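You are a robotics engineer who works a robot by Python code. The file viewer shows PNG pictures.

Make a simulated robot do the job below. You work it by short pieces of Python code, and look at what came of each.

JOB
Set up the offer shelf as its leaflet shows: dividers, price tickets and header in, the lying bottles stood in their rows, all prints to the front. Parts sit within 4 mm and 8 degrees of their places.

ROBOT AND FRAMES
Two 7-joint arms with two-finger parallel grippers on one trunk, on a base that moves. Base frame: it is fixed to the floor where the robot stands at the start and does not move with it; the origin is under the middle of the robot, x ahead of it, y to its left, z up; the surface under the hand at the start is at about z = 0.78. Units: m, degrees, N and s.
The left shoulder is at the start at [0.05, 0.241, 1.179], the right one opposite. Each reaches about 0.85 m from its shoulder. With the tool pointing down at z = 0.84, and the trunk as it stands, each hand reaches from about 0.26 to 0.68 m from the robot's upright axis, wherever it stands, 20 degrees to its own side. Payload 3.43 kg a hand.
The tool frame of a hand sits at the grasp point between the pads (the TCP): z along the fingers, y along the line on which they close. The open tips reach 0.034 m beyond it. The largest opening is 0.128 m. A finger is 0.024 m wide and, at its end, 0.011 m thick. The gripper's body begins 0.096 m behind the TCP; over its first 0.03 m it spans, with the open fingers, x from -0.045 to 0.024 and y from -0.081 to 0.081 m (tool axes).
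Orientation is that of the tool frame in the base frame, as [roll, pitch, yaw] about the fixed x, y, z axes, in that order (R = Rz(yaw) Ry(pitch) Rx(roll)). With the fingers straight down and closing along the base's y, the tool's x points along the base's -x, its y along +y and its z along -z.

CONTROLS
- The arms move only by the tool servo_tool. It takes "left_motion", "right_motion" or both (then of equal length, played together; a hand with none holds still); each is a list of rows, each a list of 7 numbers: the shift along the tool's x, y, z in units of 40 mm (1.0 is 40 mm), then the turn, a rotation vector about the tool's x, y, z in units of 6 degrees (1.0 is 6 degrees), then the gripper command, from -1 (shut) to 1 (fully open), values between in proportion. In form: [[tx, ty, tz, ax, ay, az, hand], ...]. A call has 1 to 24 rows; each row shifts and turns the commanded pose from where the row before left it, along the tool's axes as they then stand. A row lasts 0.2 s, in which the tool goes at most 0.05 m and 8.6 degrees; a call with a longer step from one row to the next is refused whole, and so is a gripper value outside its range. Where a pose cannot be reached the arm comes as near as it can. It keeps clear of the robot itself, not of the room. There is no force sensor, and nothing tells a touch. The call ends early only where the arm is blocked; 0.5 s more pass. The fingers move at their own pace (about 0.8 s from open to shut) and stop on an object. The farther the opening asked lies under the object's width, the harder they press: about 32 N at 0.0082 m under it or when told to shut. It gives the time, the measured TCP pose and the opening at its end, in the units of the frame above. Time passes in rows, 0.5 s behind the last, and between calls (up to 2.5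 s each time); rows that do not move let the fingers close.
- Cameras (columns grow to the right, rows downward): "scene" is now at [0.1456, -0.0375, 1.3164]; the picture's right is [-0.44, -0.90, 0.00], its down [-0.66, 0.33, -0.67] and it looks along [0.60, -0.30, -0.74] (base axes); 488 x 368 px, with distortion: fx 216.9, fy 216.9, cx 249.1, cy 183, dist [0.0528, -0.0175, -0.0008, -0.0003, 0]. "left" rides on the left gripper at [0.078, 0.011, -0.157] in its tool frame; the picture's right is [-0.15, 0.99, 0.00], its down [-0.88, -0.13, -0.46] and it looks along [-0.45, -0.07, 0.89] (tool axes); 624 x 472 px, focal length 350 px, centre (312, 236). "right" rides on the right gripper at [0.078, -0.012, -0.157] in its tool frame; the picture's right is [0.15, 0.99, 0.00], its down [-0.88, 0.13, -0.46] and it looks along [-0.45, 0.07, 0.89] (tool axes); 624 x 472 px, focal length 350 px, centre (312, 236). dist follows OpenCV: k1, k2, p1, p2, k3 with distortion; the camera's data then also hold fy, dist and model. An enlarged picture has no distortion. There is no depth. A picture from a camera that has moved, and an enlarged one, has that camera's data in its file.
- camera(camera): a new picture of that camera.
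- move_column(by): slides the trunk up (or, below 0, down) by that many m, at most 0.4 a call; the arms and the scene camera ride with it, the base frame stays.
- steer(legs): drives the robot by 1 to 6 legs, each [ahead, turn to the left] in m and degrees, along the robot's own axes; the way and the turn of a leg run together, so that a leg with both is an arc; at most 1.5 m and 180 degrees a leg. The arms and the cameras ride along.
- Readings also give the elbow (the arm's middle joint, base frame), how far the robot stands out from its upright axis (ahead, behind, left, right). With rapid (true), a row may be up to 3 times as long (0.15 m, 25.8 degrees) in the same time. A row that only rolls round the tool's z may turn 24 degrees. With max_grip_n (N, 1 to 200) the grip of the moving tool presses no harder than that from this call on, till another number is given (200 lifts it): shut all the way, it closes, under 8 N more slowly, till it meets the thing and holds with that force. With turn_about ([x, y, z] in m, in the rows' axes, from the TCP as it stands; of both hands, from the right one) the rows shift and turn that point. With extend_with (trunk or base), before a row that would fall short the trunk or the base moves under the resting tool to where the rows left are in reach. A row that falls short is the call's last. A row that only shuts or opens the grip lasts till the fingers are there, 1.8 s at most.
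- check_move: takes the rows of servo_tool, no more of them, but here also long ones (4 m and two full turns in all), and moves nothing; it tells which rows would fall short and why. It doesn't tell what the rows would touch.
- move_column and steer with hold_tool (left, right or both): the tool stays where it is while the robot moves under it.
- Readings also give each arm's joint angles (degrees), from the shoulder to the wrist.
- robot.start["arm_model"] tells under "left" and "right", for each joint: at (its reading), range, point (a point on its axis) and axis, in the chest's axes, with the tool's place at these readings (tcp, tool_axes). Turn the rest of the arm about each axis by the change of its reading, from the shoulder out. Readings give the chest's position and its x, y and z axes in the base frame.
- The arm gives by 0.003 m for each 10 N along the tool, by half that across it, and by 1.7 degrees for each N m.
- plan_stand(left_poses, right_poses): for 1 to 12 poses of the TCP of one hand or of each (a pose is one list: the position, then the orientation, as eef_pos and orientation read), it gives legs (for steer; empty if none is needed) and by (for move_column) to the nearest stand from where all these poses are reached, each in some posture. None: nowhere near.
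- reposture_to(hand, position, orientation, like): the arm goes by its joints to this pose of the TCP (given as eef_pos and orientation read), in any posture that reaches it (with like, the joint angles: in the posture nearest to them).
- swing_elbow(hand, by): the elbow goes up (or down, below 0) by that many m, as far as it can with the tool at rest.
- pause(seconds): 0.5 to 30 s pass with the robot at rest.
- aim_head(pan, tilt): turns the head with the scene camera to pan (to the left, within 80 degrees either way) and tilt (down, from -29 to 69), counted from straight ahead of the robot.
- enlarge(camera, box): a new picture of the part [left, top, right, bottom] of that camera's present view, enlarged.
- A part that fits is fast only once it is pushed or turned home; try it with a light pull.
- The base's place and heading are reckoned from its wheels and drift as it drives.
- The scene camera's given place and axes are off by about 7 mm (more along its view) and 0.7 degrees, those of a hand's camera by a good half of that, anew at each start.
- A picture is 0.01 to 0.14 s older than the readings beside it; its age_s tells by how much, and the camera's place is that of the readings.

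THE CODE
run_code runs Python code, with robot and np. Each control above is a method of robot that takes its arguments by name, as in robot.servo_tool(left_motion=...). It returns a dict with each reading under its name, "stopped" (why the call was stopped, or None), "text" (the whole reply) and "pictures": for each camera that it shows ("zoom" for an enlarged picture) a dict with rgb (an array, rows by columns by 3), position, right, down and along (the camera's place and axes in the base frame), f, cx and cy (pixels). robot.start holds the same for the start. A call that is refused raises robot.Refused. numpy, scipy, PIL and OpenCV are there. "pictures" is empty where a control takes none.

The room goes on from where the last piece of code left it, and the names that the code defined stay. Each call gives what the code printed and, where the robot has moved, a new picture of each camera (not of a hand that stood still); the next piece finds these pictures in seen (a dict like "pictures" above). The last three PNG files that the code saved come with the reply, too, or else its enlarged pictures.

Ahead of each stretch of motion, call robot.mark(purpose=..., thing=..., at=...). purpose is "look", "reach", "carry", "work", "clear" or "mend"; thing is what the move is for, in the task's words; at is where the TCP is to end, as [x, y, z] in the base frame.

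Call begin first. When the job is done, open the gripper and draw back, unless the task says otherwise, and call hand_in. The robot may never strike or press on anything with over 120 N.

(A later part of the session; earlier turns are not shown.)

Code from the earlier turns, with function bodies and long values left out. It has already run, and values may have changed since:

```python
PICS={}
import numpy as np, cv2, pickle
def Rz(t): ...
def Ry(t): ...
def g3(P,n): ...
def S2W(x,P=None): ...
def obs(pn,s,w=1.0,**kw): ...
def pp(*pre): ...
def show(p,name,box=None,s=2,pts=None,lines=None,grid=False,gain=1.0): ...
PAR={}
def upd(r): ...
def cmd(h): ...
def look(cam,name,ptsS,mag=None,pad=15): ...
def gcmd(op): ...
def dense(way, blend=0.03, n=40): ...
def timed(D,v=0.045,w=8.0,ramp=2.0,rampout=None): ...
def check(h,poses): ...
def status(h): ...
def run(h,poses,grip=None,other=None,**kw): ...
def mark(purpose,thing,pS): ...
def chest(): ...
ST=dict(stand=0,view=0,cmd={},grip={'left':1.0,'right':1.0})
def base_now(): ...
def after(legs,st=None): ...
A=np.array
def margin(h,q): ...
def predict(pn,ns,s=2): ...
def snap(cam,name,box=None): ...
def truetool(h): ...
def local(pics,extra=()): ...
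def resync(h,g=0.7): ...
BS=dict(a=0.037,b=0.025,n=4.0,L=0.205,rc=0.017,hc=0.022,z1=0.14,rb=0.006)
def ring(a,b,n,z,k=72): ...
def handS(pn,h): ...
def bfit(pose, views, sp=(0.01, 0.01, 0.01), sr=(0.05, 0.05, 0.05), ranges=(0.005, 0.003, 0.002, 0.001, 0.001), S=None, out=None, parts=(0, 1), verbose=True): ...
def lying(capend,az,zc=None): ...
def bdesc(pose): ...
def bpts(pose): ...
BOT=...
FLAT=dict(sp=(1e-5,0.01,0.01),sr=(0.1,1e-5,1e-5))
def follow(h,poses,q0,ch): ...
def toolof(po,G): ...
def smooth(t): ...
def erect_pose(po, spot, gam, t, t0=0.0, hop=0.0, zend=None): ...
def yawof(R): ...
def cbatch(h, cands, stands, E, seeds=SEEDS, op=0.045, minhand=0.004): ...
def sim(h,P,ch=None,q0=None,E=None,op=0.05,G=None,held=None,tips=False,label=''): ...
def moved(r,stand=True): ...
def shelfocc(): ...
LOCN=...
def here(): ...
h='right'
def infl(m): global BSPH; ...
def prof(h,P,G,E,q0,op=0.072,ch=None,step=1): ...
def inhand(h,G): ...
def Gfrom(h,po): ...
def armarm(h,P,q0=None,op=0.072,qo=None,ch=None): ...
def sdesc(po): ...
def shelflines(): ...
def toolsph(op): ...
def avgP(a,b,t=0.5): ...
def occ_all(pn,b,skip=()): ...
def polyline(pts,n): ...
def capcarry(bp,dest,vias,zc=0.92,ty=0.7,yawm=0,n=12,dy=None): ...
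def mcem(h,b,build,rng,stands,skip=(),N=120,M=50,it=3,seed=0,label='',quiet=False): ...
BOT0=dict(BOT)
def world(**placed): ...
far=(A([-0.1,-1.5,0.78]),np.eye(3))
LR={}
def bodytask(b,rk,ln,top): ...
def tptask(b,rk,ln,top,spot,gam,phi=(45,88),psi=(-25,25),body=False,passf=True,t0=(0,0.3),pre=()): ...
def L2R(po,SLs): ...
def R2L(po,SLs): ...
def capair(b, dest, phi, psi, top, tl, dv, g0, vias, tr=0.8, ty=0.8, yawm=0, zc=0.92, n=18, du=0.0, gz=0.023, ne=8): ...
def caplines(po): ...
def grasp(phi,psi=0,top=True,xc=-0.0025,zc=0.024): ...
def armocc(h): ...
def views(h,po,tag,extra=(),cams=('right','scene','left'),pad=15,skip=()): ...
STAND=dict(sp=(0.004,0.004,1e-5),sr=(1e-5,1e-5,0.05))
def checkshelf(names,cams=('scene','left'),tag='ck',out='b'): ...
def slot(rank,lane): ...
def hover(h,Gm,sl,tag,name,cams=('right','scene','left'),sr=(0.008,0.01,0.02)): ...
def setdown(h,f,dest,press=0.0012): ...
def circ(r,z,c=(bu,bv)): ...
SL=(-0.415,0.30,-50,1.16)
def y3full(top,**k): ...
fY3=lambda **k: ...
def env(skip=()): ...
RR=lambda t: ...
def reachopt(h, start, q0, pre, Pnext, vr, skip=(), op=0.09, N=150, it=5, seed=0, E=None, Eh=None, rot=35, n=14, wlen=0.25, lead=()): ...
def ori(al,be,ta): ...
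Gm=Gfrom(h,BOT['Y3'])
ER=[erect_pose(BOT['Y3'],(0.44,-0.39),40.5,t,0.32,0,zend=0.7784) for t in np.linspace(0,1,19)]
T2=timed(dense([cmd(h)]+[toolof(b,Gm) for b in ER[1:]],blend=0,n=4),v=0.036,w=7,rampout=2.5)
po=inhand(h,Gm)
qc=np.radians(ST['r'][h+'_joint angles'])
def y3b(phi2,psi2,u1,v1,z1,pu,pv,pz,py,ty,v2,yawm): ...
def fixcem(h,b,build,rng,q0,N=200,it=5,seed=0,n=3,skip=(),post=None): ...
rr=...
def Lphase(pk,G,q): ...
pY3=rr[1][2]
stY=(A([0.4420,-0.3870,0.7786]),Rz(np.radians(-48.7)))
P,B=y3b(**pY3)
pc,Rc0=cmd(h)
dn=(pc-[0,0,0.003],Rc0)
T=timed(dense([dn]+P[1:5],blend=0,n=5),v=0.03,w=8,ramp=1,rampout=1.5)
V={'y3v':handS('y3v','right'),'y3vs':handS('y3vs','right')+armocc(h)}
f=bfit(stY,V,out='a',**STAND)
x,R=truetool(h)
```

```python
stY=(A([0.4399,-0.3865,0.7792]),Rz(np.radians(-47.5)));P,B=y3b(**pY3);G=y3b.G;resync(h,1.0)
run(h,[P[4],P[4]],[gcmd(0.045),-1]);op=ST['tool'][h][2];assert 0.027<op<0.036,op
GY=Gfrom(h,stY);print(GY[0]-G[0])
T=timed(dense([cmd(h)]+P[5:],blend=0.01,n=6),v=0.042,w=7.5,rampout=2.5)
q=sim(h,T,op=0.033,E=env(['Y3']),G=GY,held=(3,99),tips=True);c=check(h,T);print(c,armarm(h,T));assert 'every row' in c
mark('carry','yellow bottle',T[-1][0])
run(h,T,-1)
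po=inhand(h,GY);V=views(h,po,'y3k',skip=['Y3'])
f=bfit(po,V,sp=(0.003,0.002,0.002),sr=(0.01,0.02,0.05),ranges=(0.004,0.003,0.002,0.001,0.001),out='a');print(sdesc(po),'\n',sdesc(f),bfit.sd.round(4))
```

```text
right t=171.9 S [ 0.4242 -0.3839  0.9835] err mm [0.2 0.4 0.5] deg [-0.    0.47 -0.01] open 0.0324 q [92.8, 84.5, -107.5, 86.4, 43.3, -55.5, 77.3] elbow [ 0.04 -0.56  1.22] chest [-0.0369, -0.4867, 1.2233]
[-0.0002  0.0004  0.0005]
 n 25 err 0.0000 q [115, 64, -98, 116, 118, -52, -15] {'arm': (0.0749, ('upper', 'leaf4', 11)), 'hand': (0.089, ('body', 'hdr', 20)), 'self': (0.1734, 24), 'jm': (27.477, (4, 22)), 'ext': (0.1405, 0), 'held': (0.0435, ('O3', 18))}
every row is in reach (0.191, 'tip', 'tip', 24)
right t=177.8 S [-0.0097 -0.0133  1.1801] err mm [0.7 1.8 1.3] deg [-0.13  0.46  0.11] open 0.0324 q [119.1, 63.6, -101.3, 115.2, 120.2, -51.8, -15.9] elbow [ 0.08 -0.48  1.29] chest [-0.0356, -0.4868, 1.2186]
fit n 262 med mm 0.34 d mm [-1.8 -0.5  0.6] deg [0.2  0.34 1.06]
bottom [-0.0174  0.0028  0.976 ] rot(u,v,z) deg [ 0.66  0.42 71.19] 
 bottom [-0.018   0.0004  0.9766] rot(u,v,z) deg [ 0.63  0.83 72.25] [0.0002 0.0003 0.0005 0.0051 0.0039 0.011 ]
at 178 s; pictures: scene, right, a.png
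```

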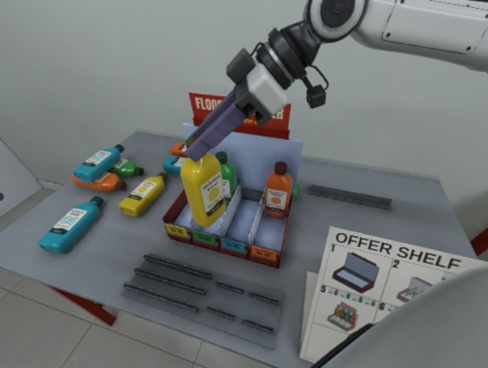

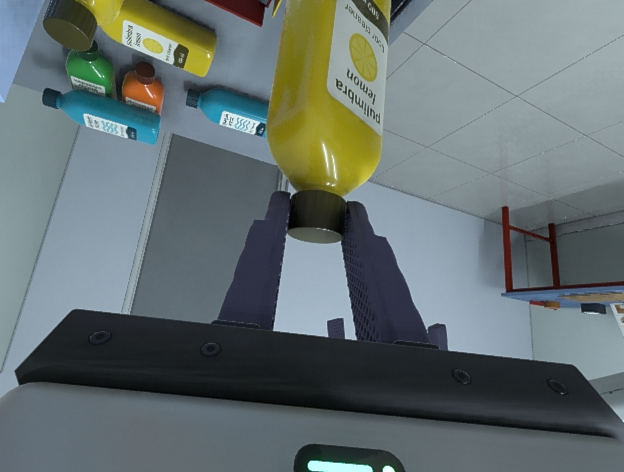

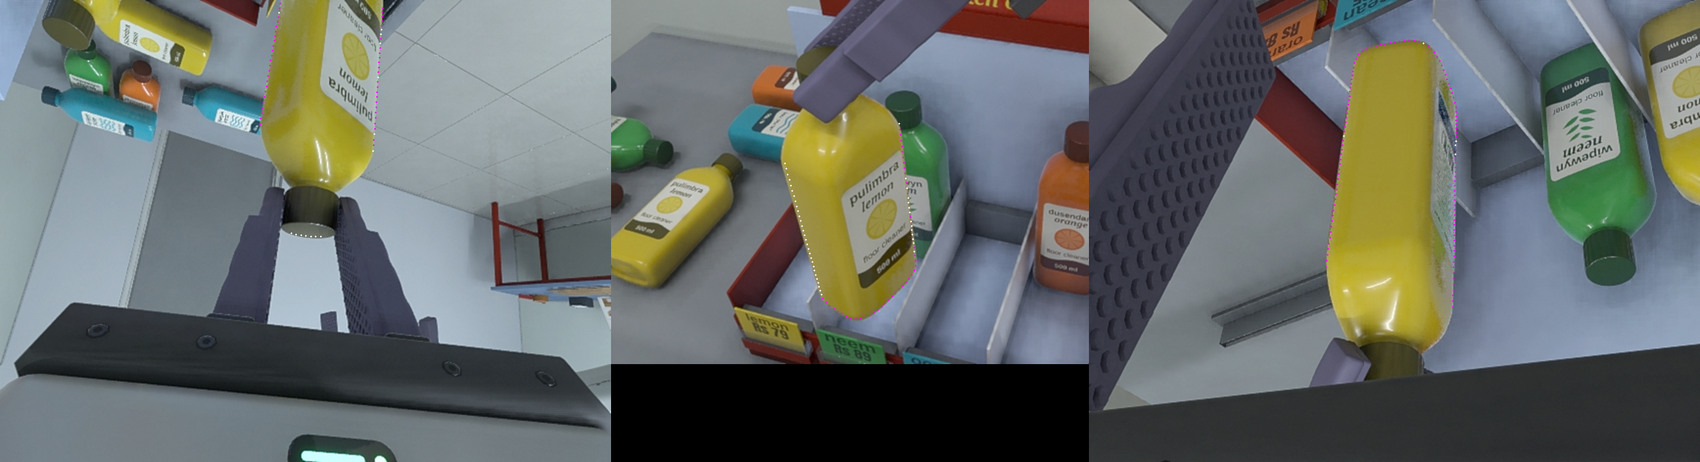

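```python
GY=Gfrom(h,avgP(po,f,0.7))
BOT['Y3']=far;BOT0['Y3']=far
fg=bfit(BOT['G3'],{'y2lr':handS('y2lr','right')+shelfocc(),'g3':handS('g3','right')+shelfocc()},verbose=True,**FLAT);print(bdesc(BOT['G3']),'\n',bdesc(fg))
STL=[(-0.415,0.30,-50,1.16),(-0.41,0.27,-58,1.14),(-0.41,0.33,-62,1.14),(-0.41,0.24,-50,1.13)]
world(B3=(0,2),Y3=(1,0),G1=(1,1),B2=(1,2),O2=(1,3),Y1=(2,0),B1=(2,2),O1=far)
def g3plan(phi,psi,su,sv,gam,t1,phi2,psi2,up,ty,top=False,rank=2):
    # draw it out along the back of the panel, tipping it up only later
    po=BOT['G3'];G=grasp(phi,psi,top);g=toolof(po,G);P=[(g[0]-g[1][:,2]*0.035+[0,0,0.02],g[1]),g];B=[None,None];x,R=po;e0=x+R[:,0]*BS['b']
    Rf=Rz(np.radians(gam))@R@Ry(-np.pi/2);e1=A([su,sv,e0[2]])+Rf[:,0]*BS['b']
    for t in np.linspace(0,1,13)[1:]:
        s=smooth(min(1,t/0.9));a=0.08*min(1,t*6)+0.92*smooth((t-t1)/(1-t1));R2=Rz(np.radians(gam*smooth((t-0.3)/0.7)))@R@Ry(-np.pi/2*a);bp=(e0+(e1-e0)*s-R2[:,0]*BS['b'],R2);P.append(toolof(bp,G));B.append(bp)
    for t in np.linspace(0,1,5)[1:]: P.append(toolof(bp,grasp(phi+(phi2-phi)*t,psi+(psi2-psi)*t,top)));B.append(None)
    G2=grasp(phi2,psi2,top);d=slot(rank,1)
    for c in capcarry(bp,d,[(0.12,0.28),(d[0][0]-up,0.21),(d[0][0]-up*0.9,d[0][1])],ty=ty): P.append(toolof(c,G2));B.append(c)
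    P.append(toolof(d,G2));B.append(None);return P,B
for top in(False,True):
    LR['G3',top]=mcem('left','G3',lambda **k:g3plan(top=top,**k),dict(phi=(25,60),psi=(-25,5),su=(0.2,0.36),sv=(0.25,0.55),gam=(-70,20),t1=(0,0.5),phi2=(10,45),psi2=(-45,45),up=(0.075,0.1),ty=(0.4,1)),STL,N=300,M=80,it=4,label='G3 top %d'%top)
world()
```

```text
fit n 187 med mm 0.47 d mm [-0.   3.8 -0.3] deg [-0.18  0.    0.  ]
bottom [ 0.278  -0.1829  0.8039] capend [0.3314 0.0062 0.8039] az 74.2 elev 0.00 
 bottom [ 0.2745 -0.1823  0.8039] capend [0.3273 0.007  0.8039] az 74.4 elev 0.00
G3 top 0 0.98 0.79 0.79 0.78 23s 
      0 [0.9 0.9 1.3 1.  1.5] {'phi': 46.001, 'psi': -22.17, 'su': 0.36, 'sv': 0.33, 'gam': -49.497, 't1': 0.063, 'phi2': 14.332, 'psi2': -45.0, 'up': 0.09, 'ty': 0.612} [76, 54, -95, 54, 137, -38, 88] [130, 37, -123, 106, 105, -70, 65]
G3 top 1 0.99 0.79 0.79 0.79 29s 
      0 [0.9 1.1 1.4 0.9 1.5] {'phi': 42.361, 'psi': -24.212, 'su': 0.36, 'sv': 0.323, 'gam': -58.785, 't1': 0.0, 'phi2': 17.634, 'psi2': -27.326, 'up': 0.076, 'ty': 0.482} [72, 54, -91, 53, 143, -37, -101] [131, 34, -123, 107, 102, -73, -93]
at 178 s; pictures: none, as the robot has not moved
```

```python
legs=[[0.02,43.5],[0.54,0],[0.0,-140]];print(base_now(),after(legs[:1]),after(legs[:2]),after(legs))
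mark('reach','blue bottle',A([0.24,0.56,0.93]))
moved(robot.steer(legs=legs))
r=robot.aim_head(pan=36,tilt=42);upd(r)
status('left');status('right')
snap('scene','L0s');snap('left','L0l');snap('right','L0r')
show('L0s','a',s=2.5,gain=1.2,lines=shelflines());show('L0l','b',s=1.8,gain=1.3,lines=shelflines())
```

```text
(np.float64(-0.420632966566268), np.float64(-0.2564292271970273), np.float64(46.50274314662875)) (np.float64(-0.413), np.float64(-0.238), np.float64(90.0)) (np.float64(-0.413), np.float64(0.302), np.float64(90.0)) (np.float64(-0.413), np.float64(0.302), np.float64(-50.0))
base [ -0.41    0.286 -51.197] t 188.7 chest [0.1597, 0.023, 1.2198] out [0.546, 0.28, 0.484, 0.576]
left t=190.5 S [-0.0106  0.0134  1.2384] err mm [-0.4 -0.1  0.1] deg [0. 0. 0.] open 0.1281 q [113.4, 37.6, -77.0, 88.3, 112.1, -101.8, -9.1] elbow [0.08 0.32 1.33] chest [0.1596, 0.023, 1.2198]
right t=190.5 S [-0.2308 -0.1543  1.1791] err mm [-0.2 -0.1  0. ] deg [0. 0. 0.] open 0.0324 q [118.8, 63.8, -101.0, 115.5, 119.8, -51.6, -15.7] elbow [-0.7  -0.18  1.29] chest [0.1596, 0.023, 1.2198]
at 190 s; pictures: scene, right, left, a.png, b.png
```

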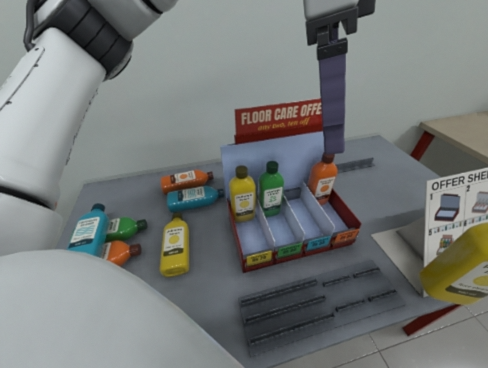

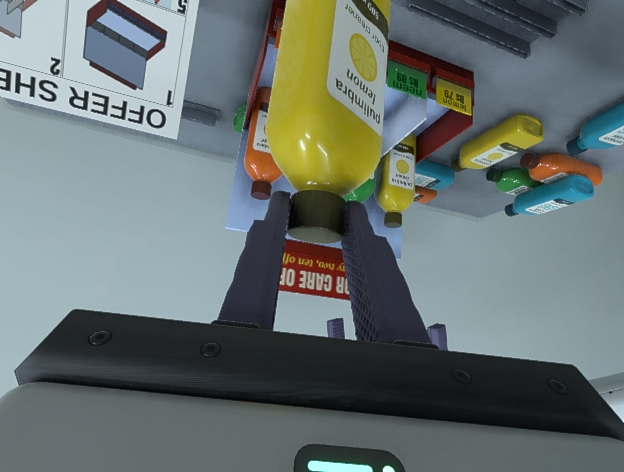

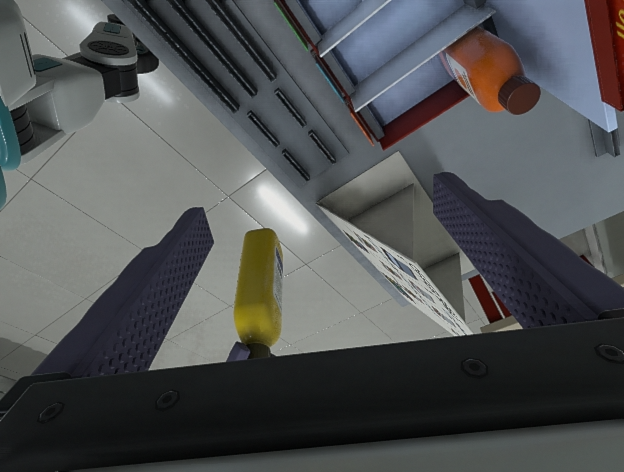

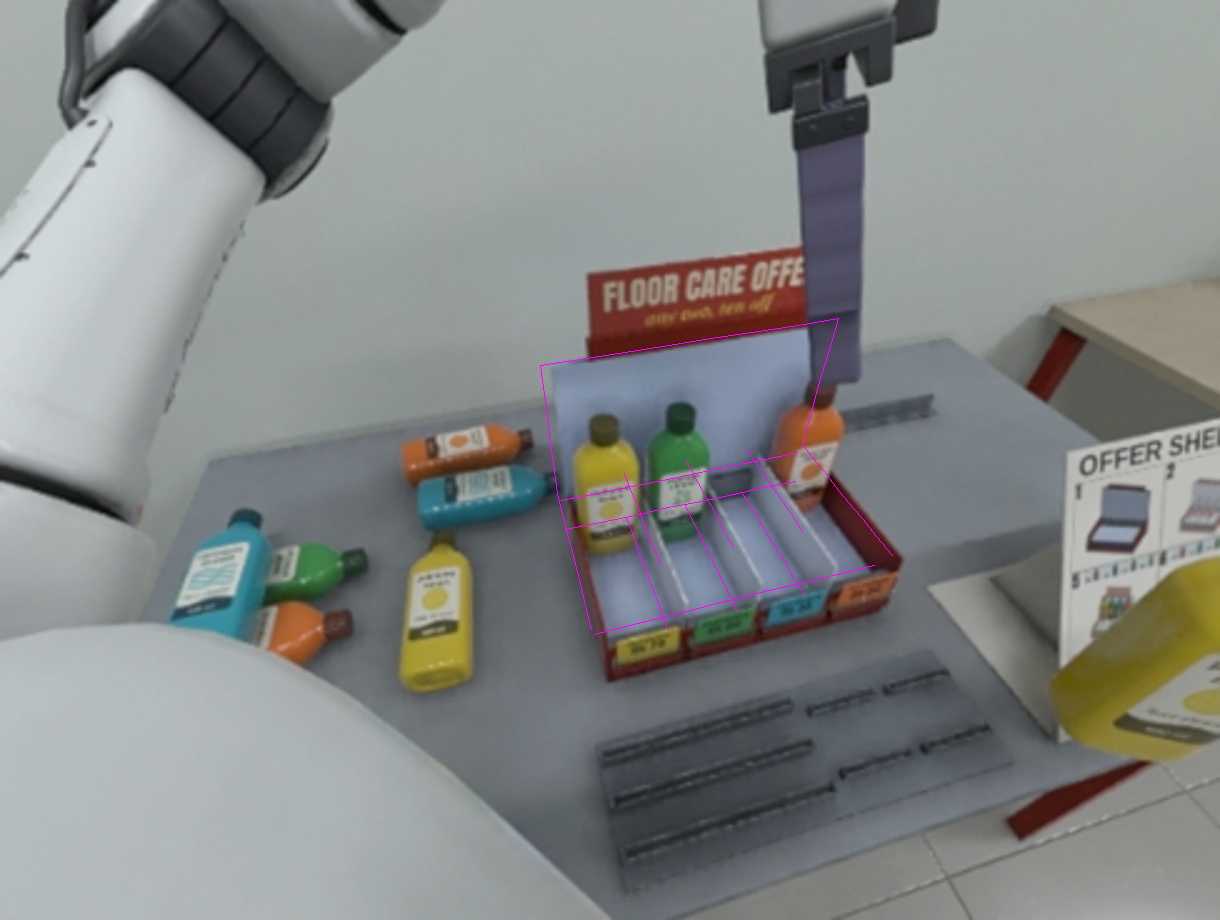

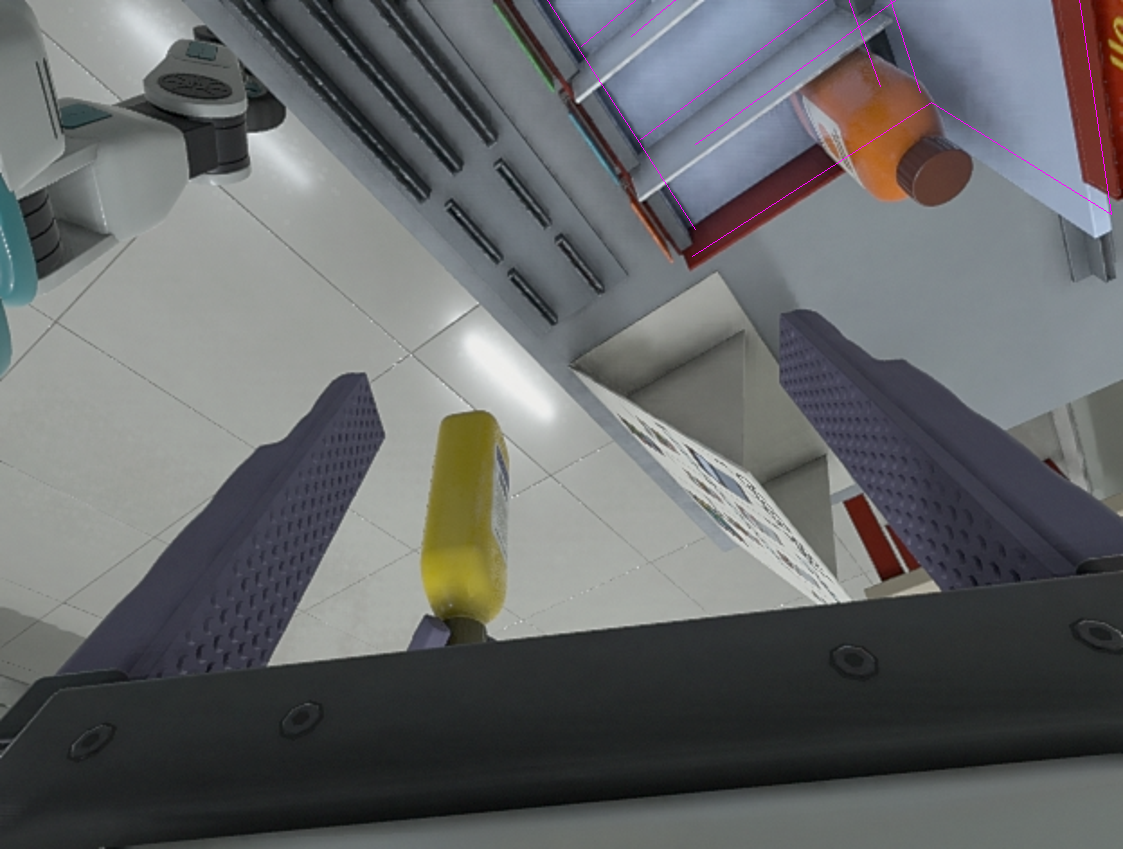

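```python
print(LOCN,ST['stand'])
look('scene','La',[[0,0.17,0.78],[0,0.0,0.78],[0.05,0.17,0.88]],mag=6);look('scene','Lb',[[0,-0.18,0.78],[0,-0.05,0.78],[0.1,-0.18,0.88]],mag=6);look('scene','Lc',[[0.2,0.17,1.07],[0.2,0.17,0.87],[0.2,0.0,0.9]],mag=4.5)
snap('left','Ld',[300,0,500,151]);snap('left','Le',[450,0,624,140]);snap('right','Lf',[350,30,510,151])
for n in['La','Lb','Lc']: predict(n,LOCN,2)
show('La','a',s=2,gain=1.3);show('Lb','b',s=2,gain=1.3);show('Lc','c',s=2,gain=1.3)
```

```text
['FRbot', 'FRtop', 'FLbot', 'FLtop', 'SRf', 'SRb', 'SLf', 'SLb', 'BBRend', 'BBLend', 'PB3R', 'PB3L', 'PB0L', 'PB0R', 'PLf', 'PRf', 'PRb', 'HTL', 'HTR', 'HBL', 'HBR', 'BRbot'] 3
La {'FLbot': (181, 591), 'FLtop': (168, 445), 'SLf': (157, 351), 'PB0L': (220, 559), 'PB0R': (532, 475)}
Lb {'FRbot': (691, 589), 'FRtop': (772, 433), 'SRf': (804, 339), 'PB3R': (722, 561), 'PB3L': (455, 633), 'BRbot': (315, 48)}
Lc {'SLb': (280, 595), 'BBLend': (311, 726), 'PLf': (220, 131), 'HTL': (345, 37), 'HBL': (351, 112)}
at 190 s; pictures: a.png, b.png, c.png
```

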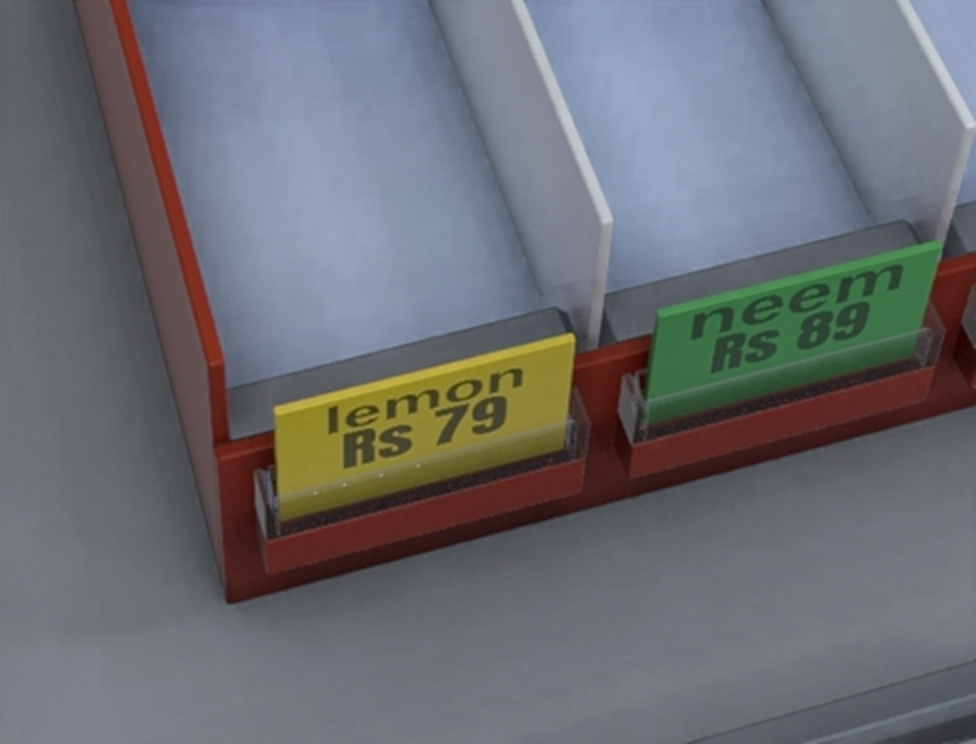

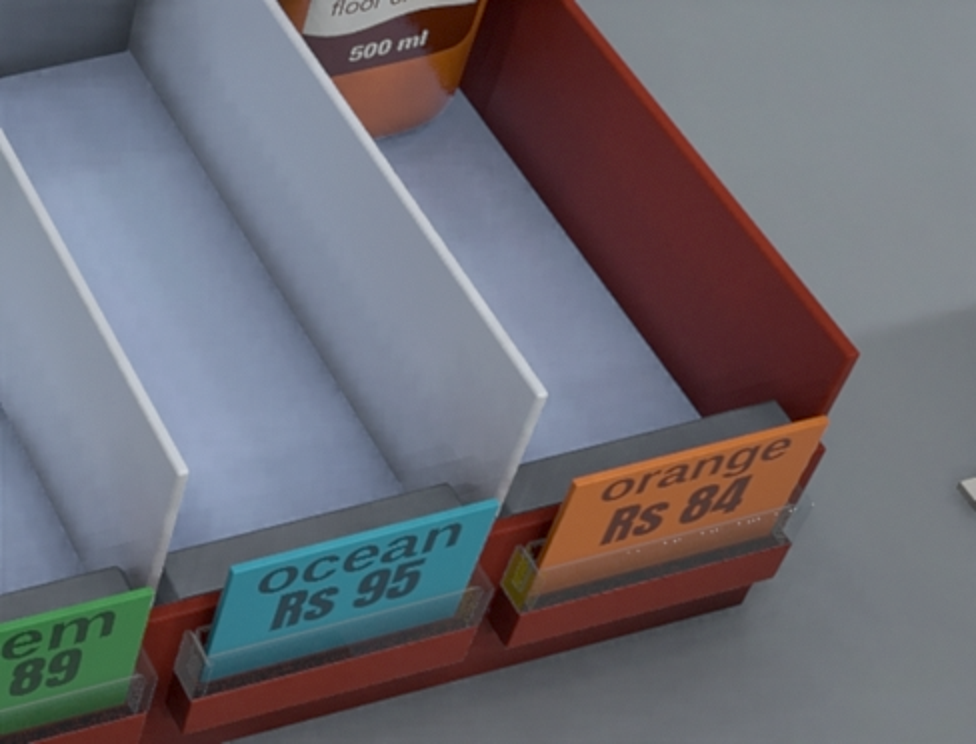

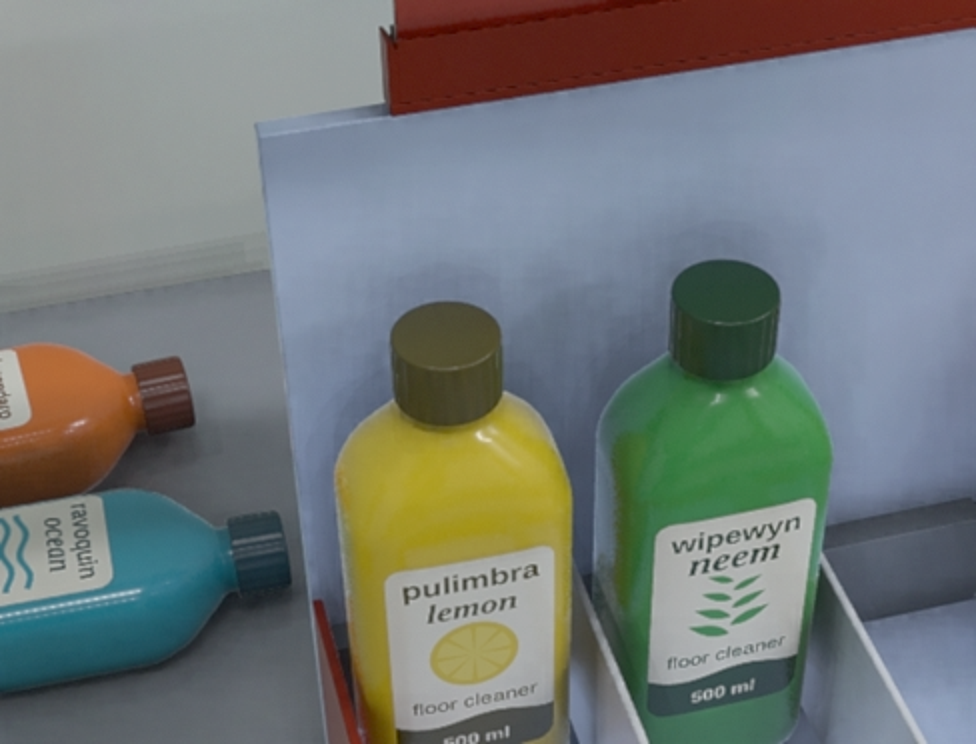

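```python
obs('La',2,FLbot=(227,604),FLtop=(216,459),SLf=(208,367),PB0L=(269,574),PB0R=(583,491))
obs('Lb',2,FRbot=(743,603),FRtop=(826,448),SRf=(860,353),PB3R=(775,577),PB3L=(507,648))
obs('Lc',2,SLb=(314,602),PLf=(260,138),PLb=(255,123),HBL=(391,115))
local(['La','Lb','Lc'],['st3_']);print(base_now(),g3(PAR,'st3_'))
for n in['Ld','Le','Lf']: predict(n,LOCN+['PLb'],2)
show('Ld','a',s=2,gain=1.5);show('Le','b',s=2,gain=1.4);show('Lf','c',s=2,gain=1.4)
```

```text
rms px 0.51 n 14
[]
(np.float64(-0.4044413433372964), np.float64(0.29448018087651107), np.float64(-51.00228623045447)) [ 0.0022 -0.0054  0.0056]
Ld {'FRbot': (444, 772), 'FRtop': (487, 885), 'SRf': (524, 937), 'BBRend': (1163, 361), 'PB3R': (417, 819), 'PB3L': (268, 603), 'BRbot': (1149, 295)}
Le {'SRb': (508, 456), 'BBRend': (321, 390), 'PRf': (1154, 892), 'PRb': (1217, 860), 'HTR': (1247, 751), 'HBR': (1115, 674), 'BRbot': (305, 319)}
Lf {'FLbot': (968, 317), 'FLtop': (974, 587), 'SLf': (964, 730), 'BBLend': (443, 888), 'PB0L': (975, 397), 'PB0R': (676, 284)}
at 190 s; pictures: a.png, b.png, c.png
```

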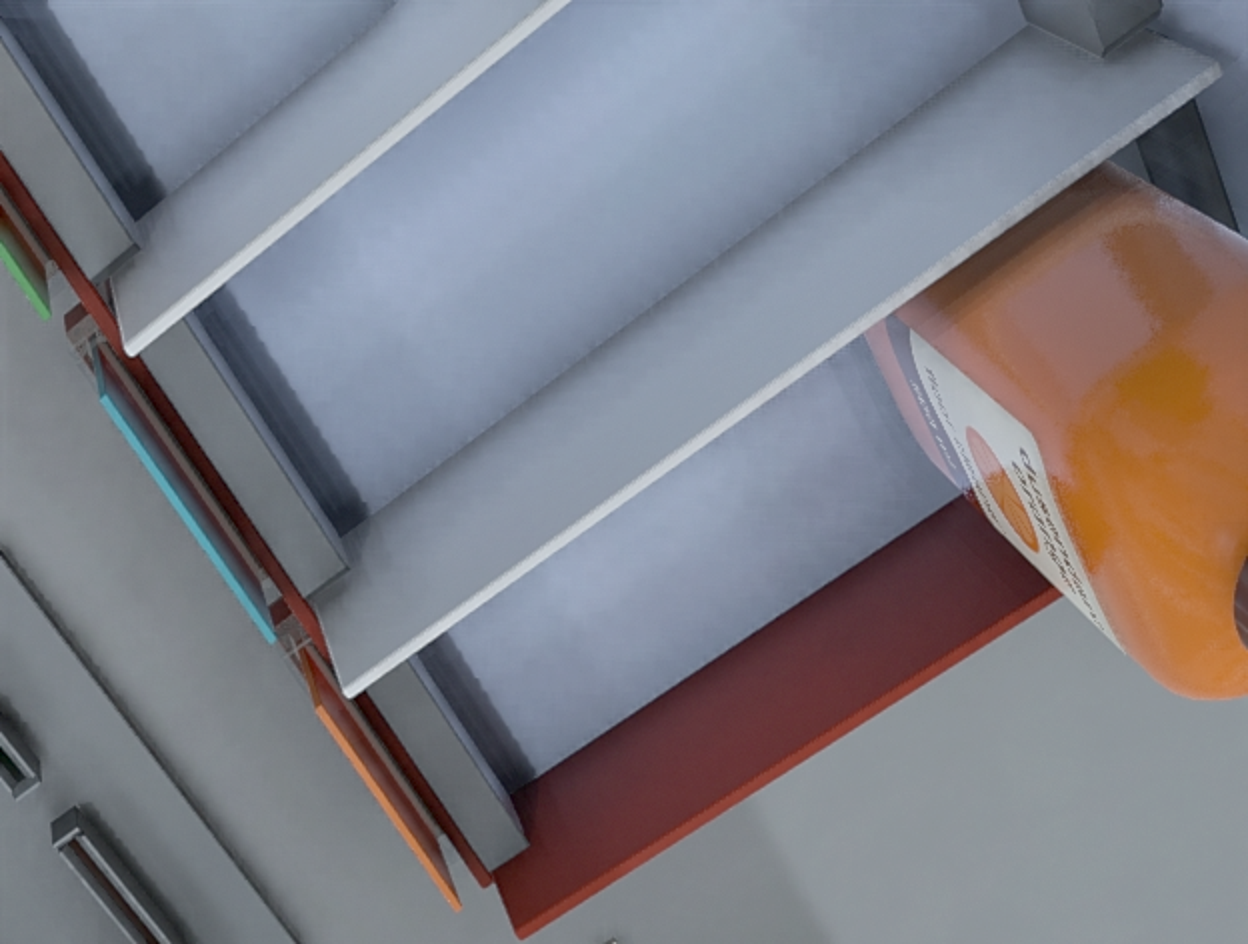

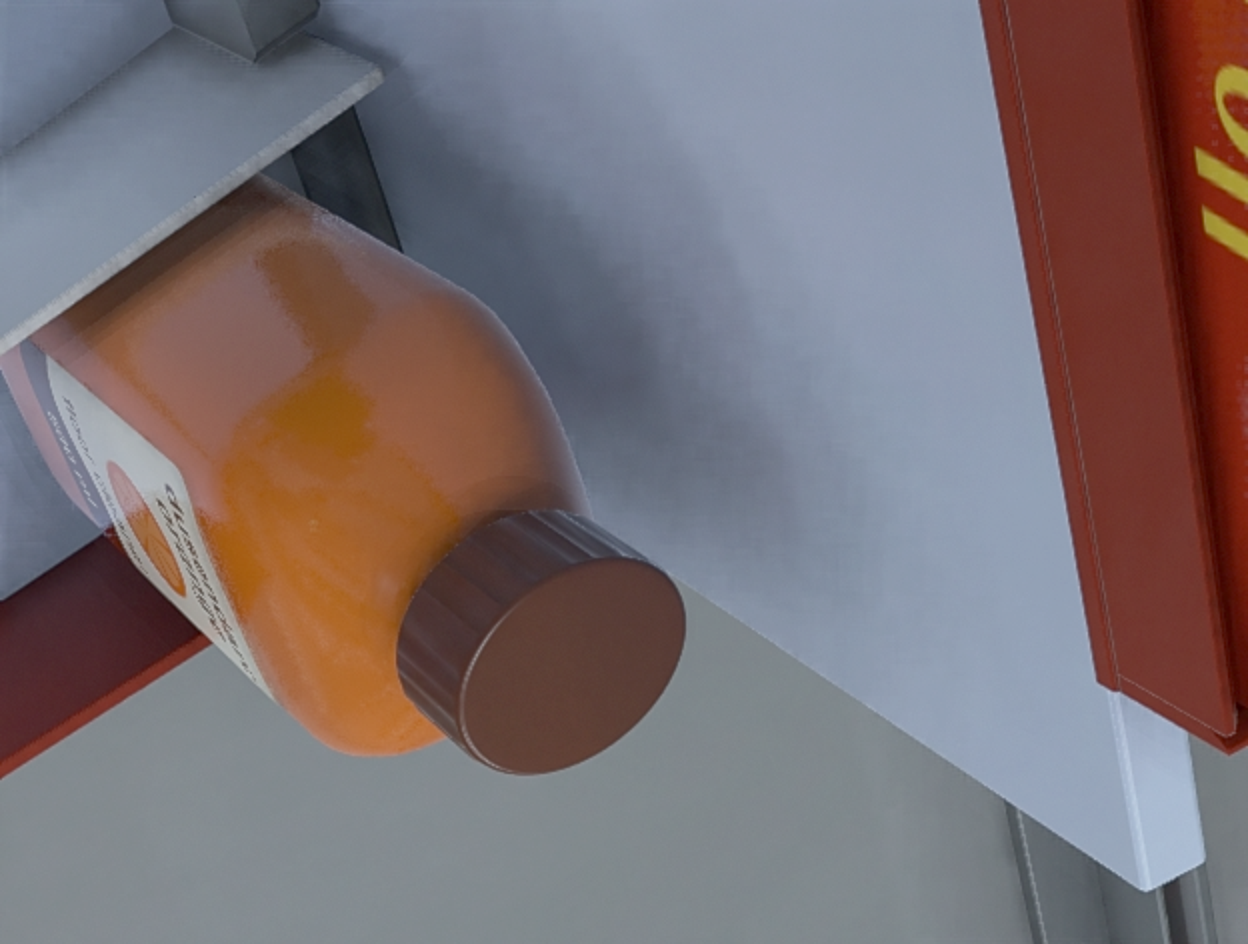

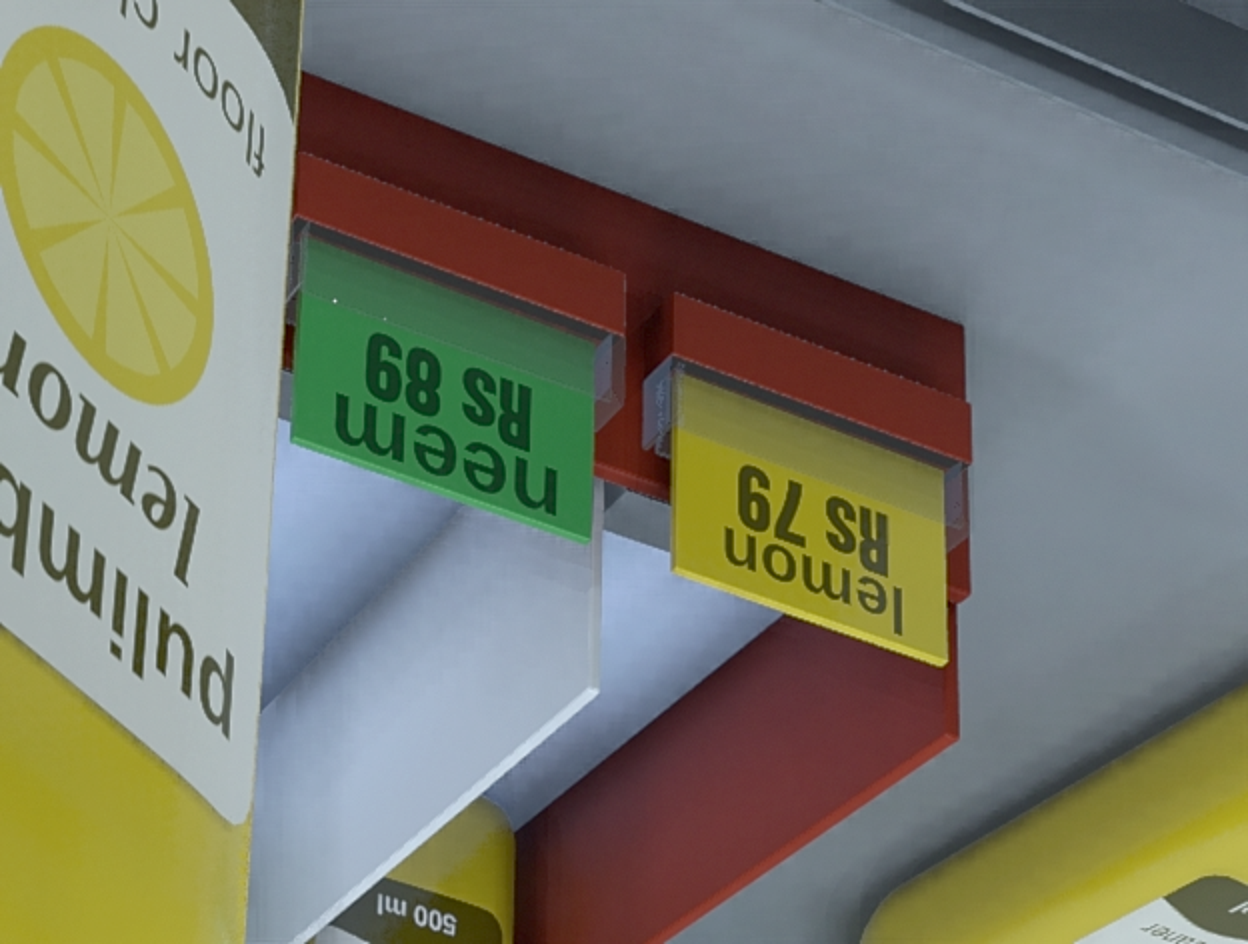

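```python
obs('Ld',2,FRtop=(484,888),SRf=(521,940));obs('Le',2,PRf=(1146,892),PRb=(1205,862))
obs('Lf',2,FLbot=(963,325),FLtop=(970,595),SLf=(960,738),PB0L=(971,405),PB0R=(673,292))
local(['La','Lb','Lc','Ld','Le','Lf'],['st3_']);print(base_now(),g3(PAR,'st3_'));pp('vS%d_*'%ST['view'],'vl%d_*'%ST['view'],'vr%d_*'%ST['view'])
checkshelf(['G2','Y2','O3'],cams=('scene',),out='b')
def refit(b,pn,flat=True,occ=()):
    o=occ_all(pn,b)+list(occ)+(armocc('left') if PICS[pn]['cam']=='scene' else [])
    f=bfit(BOT[b],{pn:o},verbose=False,**FLAT);e=f[0]+f[1][:,2]*BS['L']-(BOT[b][0]+BOT[b][1][:,2]*BS['L']);print(b,bdesc(f),'d cap',(e*1000).round(1),len(bfit.T[0][2]));return f
NEW={}
for b in['B3','G1','O1','Y1','B2','O2']:
    look('scene','s'+b,bpts(BOT[b]),pad=10)
    try: NEW[b]=refit(b,'s'+b)
    except Exception as e: print(b,e)
def outl(po):
    return [S2W(r@po[1].T+po[0]) for r in[np.r_[ring(0.0165,0.0165,2,BS['L']),ring(0.0165,0.0165,2,BS['L'])[:1]],np.r_[ring(0.035,0.024,4,0.003),ring(0.035,0.024,4,0.003)[:1]]]]
snap('scene','Lall',[50,150,250,301]);show('Lall','a',s=2.5,gain=1.2,lines=[l for b in NEW for l in outl(NEW[b])])
```

```text
rms px 0.49 n 23
[]
(np.float64(-0.40443477409561973), np.float64(0.29451065726195397), np.float64(-50.990091457704295)) [ 0.0023 -0.0053  0.0058]
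vS70_p0=0.0001(0.7), vS70_r0=-0.0000(1.1), vS70_p1=0.0002(0.7), vS70_r1=-0.0001(1.0), vS70_p2=0.0001(0.5), vS70_r2=0.0004(1.0), vl70_p0=0.0001(0.4), vl70_r0=-0.0011(1.1), vl70_p1=0.0003(0.5), vl70_r1=0.0012(1.0), vl70_p2=-0.0006(0.4), vl70_r2=0.0007(1.1), vr70_p0=0.0006(0.5), vr70_r0=-0.0003(1.0), vr70_p1=0.0000(0.4), vr70_r1=0.0017(1.1), vr70_p2=-0.0000(0.5), vr70_r2=-0.0009(1.1)
scene G2 [0.6 0.3] yaw 0.1 sd [0.5 0.5]
scene Y2 [3.2 1. ] yaw -0.5 sd [0.5 0.3]
scene O3 [0.6 0.3] yaw -1.0 sd [1.3 1.1]
B3 bottom [0.0973 0.562  0.8539] capend [0.2938 0.5645 0.8539] az 0.7 elev -0.00 d cap [-0.  1.  0.] 18
G1 bottom [0.2293 0.6342 0.8039] capend [0.2313 0.4377 0.8039] az -89.4 elev -0.00 d cap [-1.2 -0.1 -0. ] 43
O1 bottom [0.1459 0.6436 0.8039] capend [0.1407 0.4472 0.8039] az -91.5 elev -0.00 d cap [ 0.7 -0.  -0. ] 79
Y1 bottom [0.0418 0.3494 0.8039] capend [0.2381 0.3395 0.8039] az -2.9 elev 0.00 d cap [ 0.1 -0.   0. ] 119
B2 bottom [0.3102 0.3679 0.8039] capend [0.3055 0.1715 0.8039] az -91.4 elev -0.00 d cap [0.3 1.5 0. ] 144
O2 bottom [0.4057 0.3919 0.8039] capend [0.4185 0.1958 0.8039] az -86.3 elev -0.00 d cap [1.  1.9 0. ] 93
at 190 s; pictures: b.png, a.png
```

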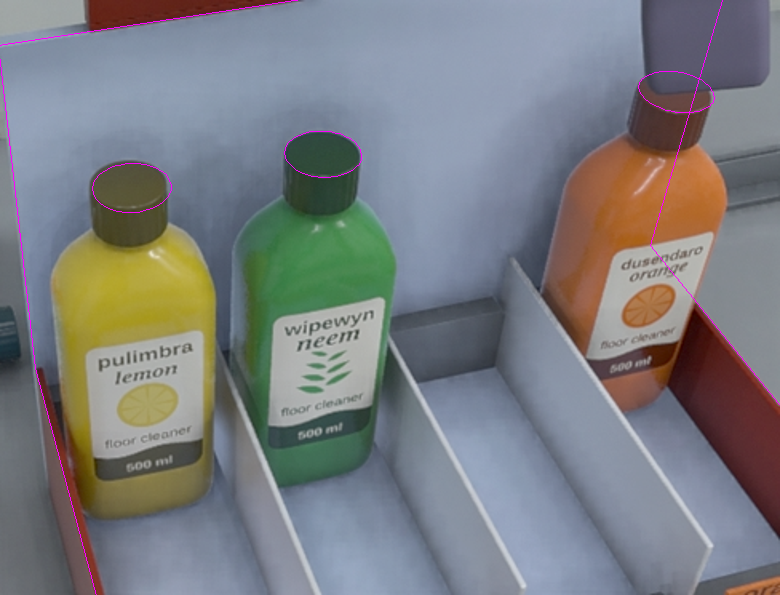

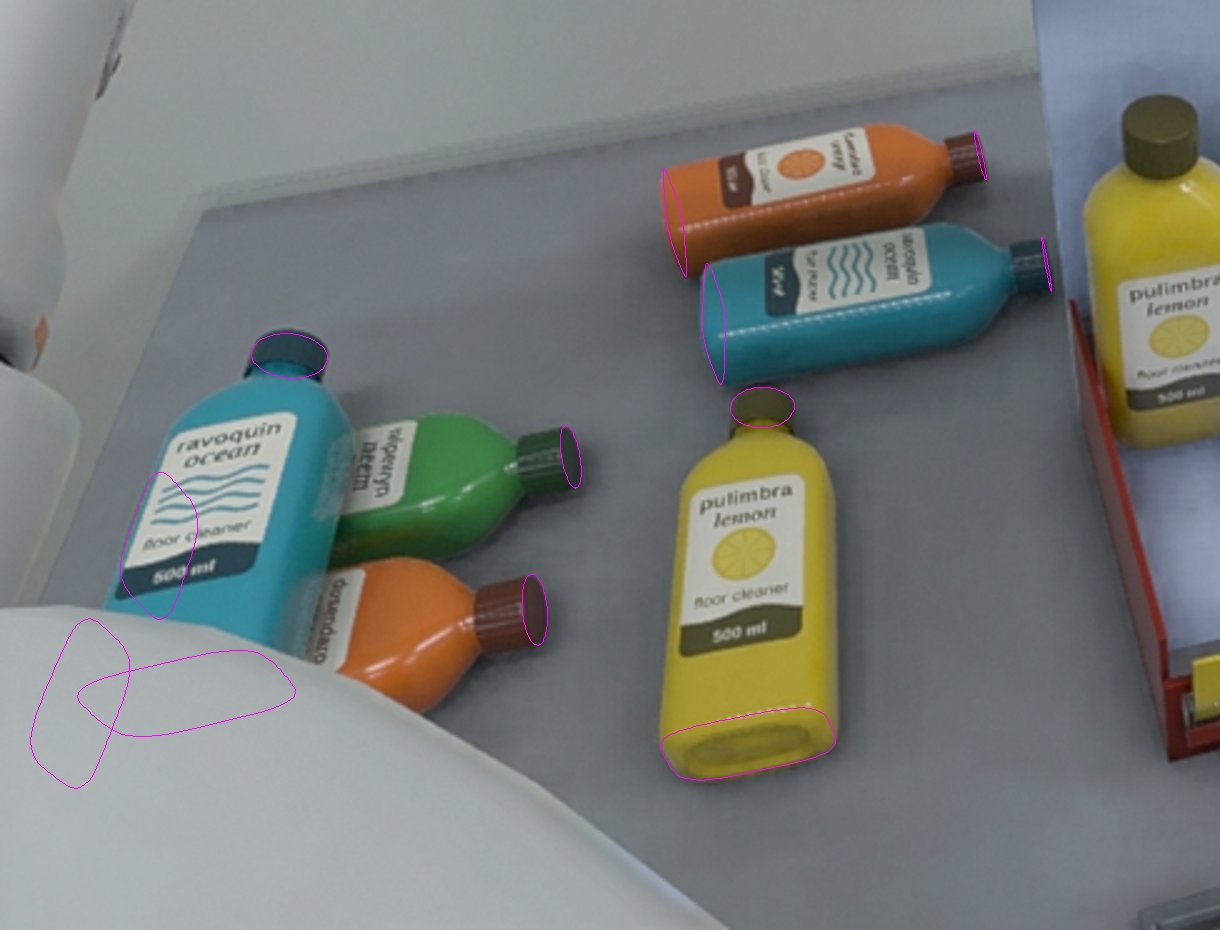

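```python
for b in NEW: BOT[b]=NEW[b]
BOT['G3']=lying((0.3285,0.007),74.4);BOT0.update(BOT)
h='left';hs=here()[0];HS=[hs,(*hs[:3],1.15)];print(HS)
def captask(b,rk,ln,top,R,pre=()):
    d=slot(rk,ln)
    def f(phi,psi,tl,dv,du,g0,yawm,u1,v1,up,ty,tr,z1): return capair(b,d,phi,psi,top,tl,dv,g0,[(u1,v1,z1),(d[0][0]-up,0.2),(d[0][0]-up,d[0][1]+0.09),(d[0][0]-up*0.9,d[0][1]+0.005)],tr=tr,ty=ty,yawm=yawm,du=du,gz=0.024,n=16)
    rng=dict(phi=(40,88),psi=(-14,14),tl=(5,22),dv=(0,0.12),du=(-0.03,0.03),g0=(-30,30),yawm=(-55,30),u1=(0.05,0.25),v1=(0.25,0.4),up=(0.08,0.11),ty=(0.6,1.0),tr=(0.5,1.0),z1=(0.9,0.94));rng.update(R);return f,rng
infl(0.004)
for top in(False,True):
    LR['B1c',top]=mcem(h,'B1',*captask('B1',0,2,top,dict(phi=(55,88),dv=(0.08,0.2),du=(-0.08,0.0),g0=(-70,10),u1=(0.0,0.1))),HS,N=300,M=100,it=4,label='B1 cap single top %d'%top)
    LR['B2c',top]=mcem(h,'B2',*captask('B2',0,2,top,dict(phi=(72,90),dv=(-0.05,0.1),du=(-0.01,0.015),g0=(-10,60),u1=(0.15,0.3))),HS,N=300,M=100,it=4,label='B2 cap single top %d'%top)
LR['B3t']=mcem(h,'B3',*tptask('B3',0,2,False,((0.0,0.25),(0.225,0.26)),(-90,20),body=True),HS,N=200,M=80,it=4,label='B3 body-tp (0,2)')
infl(0)
```

```text
[(-0.4081263519284183, 0.2961299945042822, -51.14824426748996, 1.2198), (-0.4081263519284183, 0.2961299945042822, -51.14824426748996, 1.15)]
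B1 cap single top 0  --   --  4s {('hand', 'B3'): 94, ('held', 'Y1'): 16}
B2 cap single top 0  --   --  3s {('hand', 'panel'): 116}
B1 cap single top 1  --   --  2s {('hand', 'B3'): 94, ('held', 'Y1'): 16}
B2 cap single top 1  --   --  3s {('hand', 'panel'): 114}
B3 body-tp (0,2) 0.87 1.09 8s 
      1 [0.9 2.4 2.3 3.3 1.4] {'phi': 72.139, 'su': 0.127, 'sv': 0.227, 'gam': -90.0, 'phi2': 32.737, 'psi2': -15.0, 'up': 0.117, 'ty': 0.984, 'hz': 0.129} [64, 103, -70, 68, 103, -104, 18] [105, 31, -98, 86, 70, -91, 90]
at 190 s; pictures: none, as the robot has not moved
```

```python
HS=[(*hs[:3],z) for z in(1.21,1.17,1.13)]
infl(0.003)
world(B3=(0,2),Y3=(1,0))
LR['B1b']=mcem(h,'B1',*bodytask('B1',1,2,False),HS,label='B1 body (1,2)',N=150)
LR['B2b']=mcem(h,'B2',*bodytask('B2',1,2,False),HS,label='B2 body (1,2)',N=200)
world(B3=(0,2),Y3=(1,0),B1=(1,2))
LR['G1c']=mcem(h,'G1',*captask('G1',1,1,False,dict(phi=(40,75),psi=(-14,14),dv=(0,0.12),du=(0,0.02),g0=(-5,30),u1=(0.12,0.28))),HS,N=300,M=80,it=4,label='G1 cap single (1,1)')
world(B3=(0,2),Y3=(1,0),G1=(1,1))
LR['O1b']=mcem(h,'O1',*bodytask('O1',1,3,False),HS,label='O1 body (1,3)',N=200)
world();infl(0)
```

```text
B1 body (1,2) 1.15 1.08 0.89 6s 
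      0 [1.  2.2 1.5 5.5 1.2] {'phi': 39.793, 'hz': 0.12, 'tr': 0.996, 'lift': 0.06, 'yawm': 4.352, 'u1': 0.097, 'v1': 0.25, 'up': 0.12, 'ty': 0.528} [87, 103, -123, 93, 122, -93, 36] [98, 16, -114, 86, 65, -90, 125]
B2 body (1,2) 0.86 0.88 0.86 7s 
      1 [0.8 0.8 1.8 2.  1. ] {'phi': 72.847, 'hz': 0.116, 'tr': 0.989, 'lift': 0.091, 'yawm': 41.738, 'u1': 0.143, 'v1': 0.292, 'up': 0.082, 'ty': 0.551} [103, 49, -128, 58, 102, -85, -36] [105, -9, -142, 84, 66, -96, 146]
G1 cap single (1,1) 0.74 0.74 0.75 20s 
      2 [0.6 0.9 1.  3.1 1.2] {'phi': 45.821, 'psi': -14.0, 'tl': 21.627, 'dv': 0.041, 'du': 0.008, 'g0': 17.764, 'yawm': -53.538, 'u1': 0.176, 'v1': 0.356, 'up': 0.08, 'ty': 1.0, 'tr': 0.989, 'z1': 0.924} [105, 63, -130, 74, 90, -110, -38] [-56, 146, 64, 119, 70, -93, 118]
O1 body (1,3) 0.98 0.86 0.83 7s 
      0 [0.8 2.2 1.  2.1 1.2] {'phi': 61.567, 'hz': 0.124, 'tr': 0.942, 'lift': 0.072, 'yawm': 5.195, 'u1': 0.203, 'v1': 0.277, 'up': 0.075, 'ty': 0.464} [106, 104, -126, 118, 66, -100, -23] [93, -11, -130, 55, 62, -90, 125]
at 190 s; pictures: none, as the robot has not moved
```

```python
infl(0.003)
W1=dict(B3=(0,2),Y3=(1,0),G1=(1,1),B1=(1,2),O1=(1,3))
world(**W1)
LR['B2b2']=mcem(h,'B2',*bodytask('B2',2,2,False),HS,label='B2 body (2,2)',N=200)
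LR['Y1b2']=mcem(h,'Y1',*bodytask('Y1',2,0,False),HS,label='Y1 body (2,0)',N=200)
LR['Y1c2']=mcem(h,'Y1',*captask('Y1',2,0,False,dict(phi=(45,85),dv=(0.05,0.17),du=(-0.03,0.03),g0=(-60,30),u1=(0.0,0.2),v1=(0.24,0.33),up=(0.0,0.05))),HS,N=300,M=80,it=3,label='Y1 cap single (2,0)')
W2=dict(B3=(0,2),Y3=(1,0),G1=(1,1),B2=(1,2),O2=(1,3))
world(**W2)
LR['B1b2']=mcem(h,'B1',*bodytask('B1',2,2,False),HS,label='B1 body (2,2)',N=150)
LR['O1b2']=mcem(h,'O1',*bodytask('O1',2,3,False),HS,label='O1 body (2,3)',N=200)
world(**W2,B1=(2,2),Y1=(2,0))
LR['O1c2']=mcem(h,'O1',*captask('O1',2,3,False,dict(phi=(35,70),dv=(0,0.12),du=(0,0.05),g0=(-5,40),u1=(0.05,0.25))),HS,N=300,M=80,it=3,label='O1 cap single (2,3)')
world();infl(0)
```

```text
B2 body (2,2) 0.77 0.77 0.76 7s 
      0 [0.6 1.1 1.6 2.3 1.2] {'phi': 80.0, 'hz': 0.105, 'tr': 0.861, 'lift': 0.116, 'yawm': 60.0, 'u1': 0.157, 'v1': 0.282, 'up': 0.074, 'ty': 0.711} [45, 44, -17, 64, 36, -111, -50] [92, -19, -146, 74, 65, -105, 152]
Y1 body (2,0)  --   --   --  3s {('hand', 'hdr'): 2, ('hand', 'B2'): 25, ('held', 'Y3'): 5}
Y1 cap single (2,0) 0.77 0.77 0.76 13s 
      1 [0.6 1.9 0.9 2.  1.2] {'phi': 64.666, 'psi': 11.507, 'tl': 13.785, 'dv': 0.062, 'du': -0.03, 'g0': 23.613, 'yawm': 30.0, 'u1': 0.076, 'v1': 0.269, 'up': 0.05, 'ty': 1.0, 'tr': 0.595, 'z1': 0.915} [83, 64, -95, 54, 101, -106, 41] [128, 0, -135, 122, 91, -99, 165]
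B1 body (2,2) 0.91 0.86 0.85 6s 
      0 [0.8 2.  1.6 5.9 1.2] {'phi': 37.41, 'hz': 0.109, 'tr': 0.972, 'lift': 0.096, 'yawm': 27.625, 'u1': 0.132, 'v1': 0.27, 'up': 0.052, 'ty': 0.84} [90, 103, -127, 93, 123, -94, 36] [93, 13, -108, 89, 64, -96, 129]
O1 body (2,3) 0.85 0.79 0.79 8s 
      0 [0.7 3.  1.  2.1 1.2] {'phi': 64.919, 'hz': 0.128, 'tr': 0.996, 'lift': 0.074, 'yawm': 13.188, 'u1': 0.185, 'v1': 0.346, 'up': 0.02, 'ty': 0.661} [108, 107, -125, 119, 66, -99, -25] [92, -17, -131, 56, 63, -96, 130]
O1 cap single (2,3) 0.28 0.75 0.76 12s 
      2 [0.6 1.4 0.7 4.1 1.2] {'phi': 51.434, 'psi': -13.219, 'tl': 22.0, 'dv': 0.093, 'du': 0.015, 'g0': 7.326, 'yawm': -55.0, 'u1': 0.062, 'v1': 0.334, 'up': 0.093, 'ty': 0.997, 'tr': 0.83, 'z1': 0.912} [119, 78, -136, 104, 91, -111, -22] [96, 5, -91, 80, 47, -108, 104]
at 190 s; pictures: none, as the robot has not moved
```

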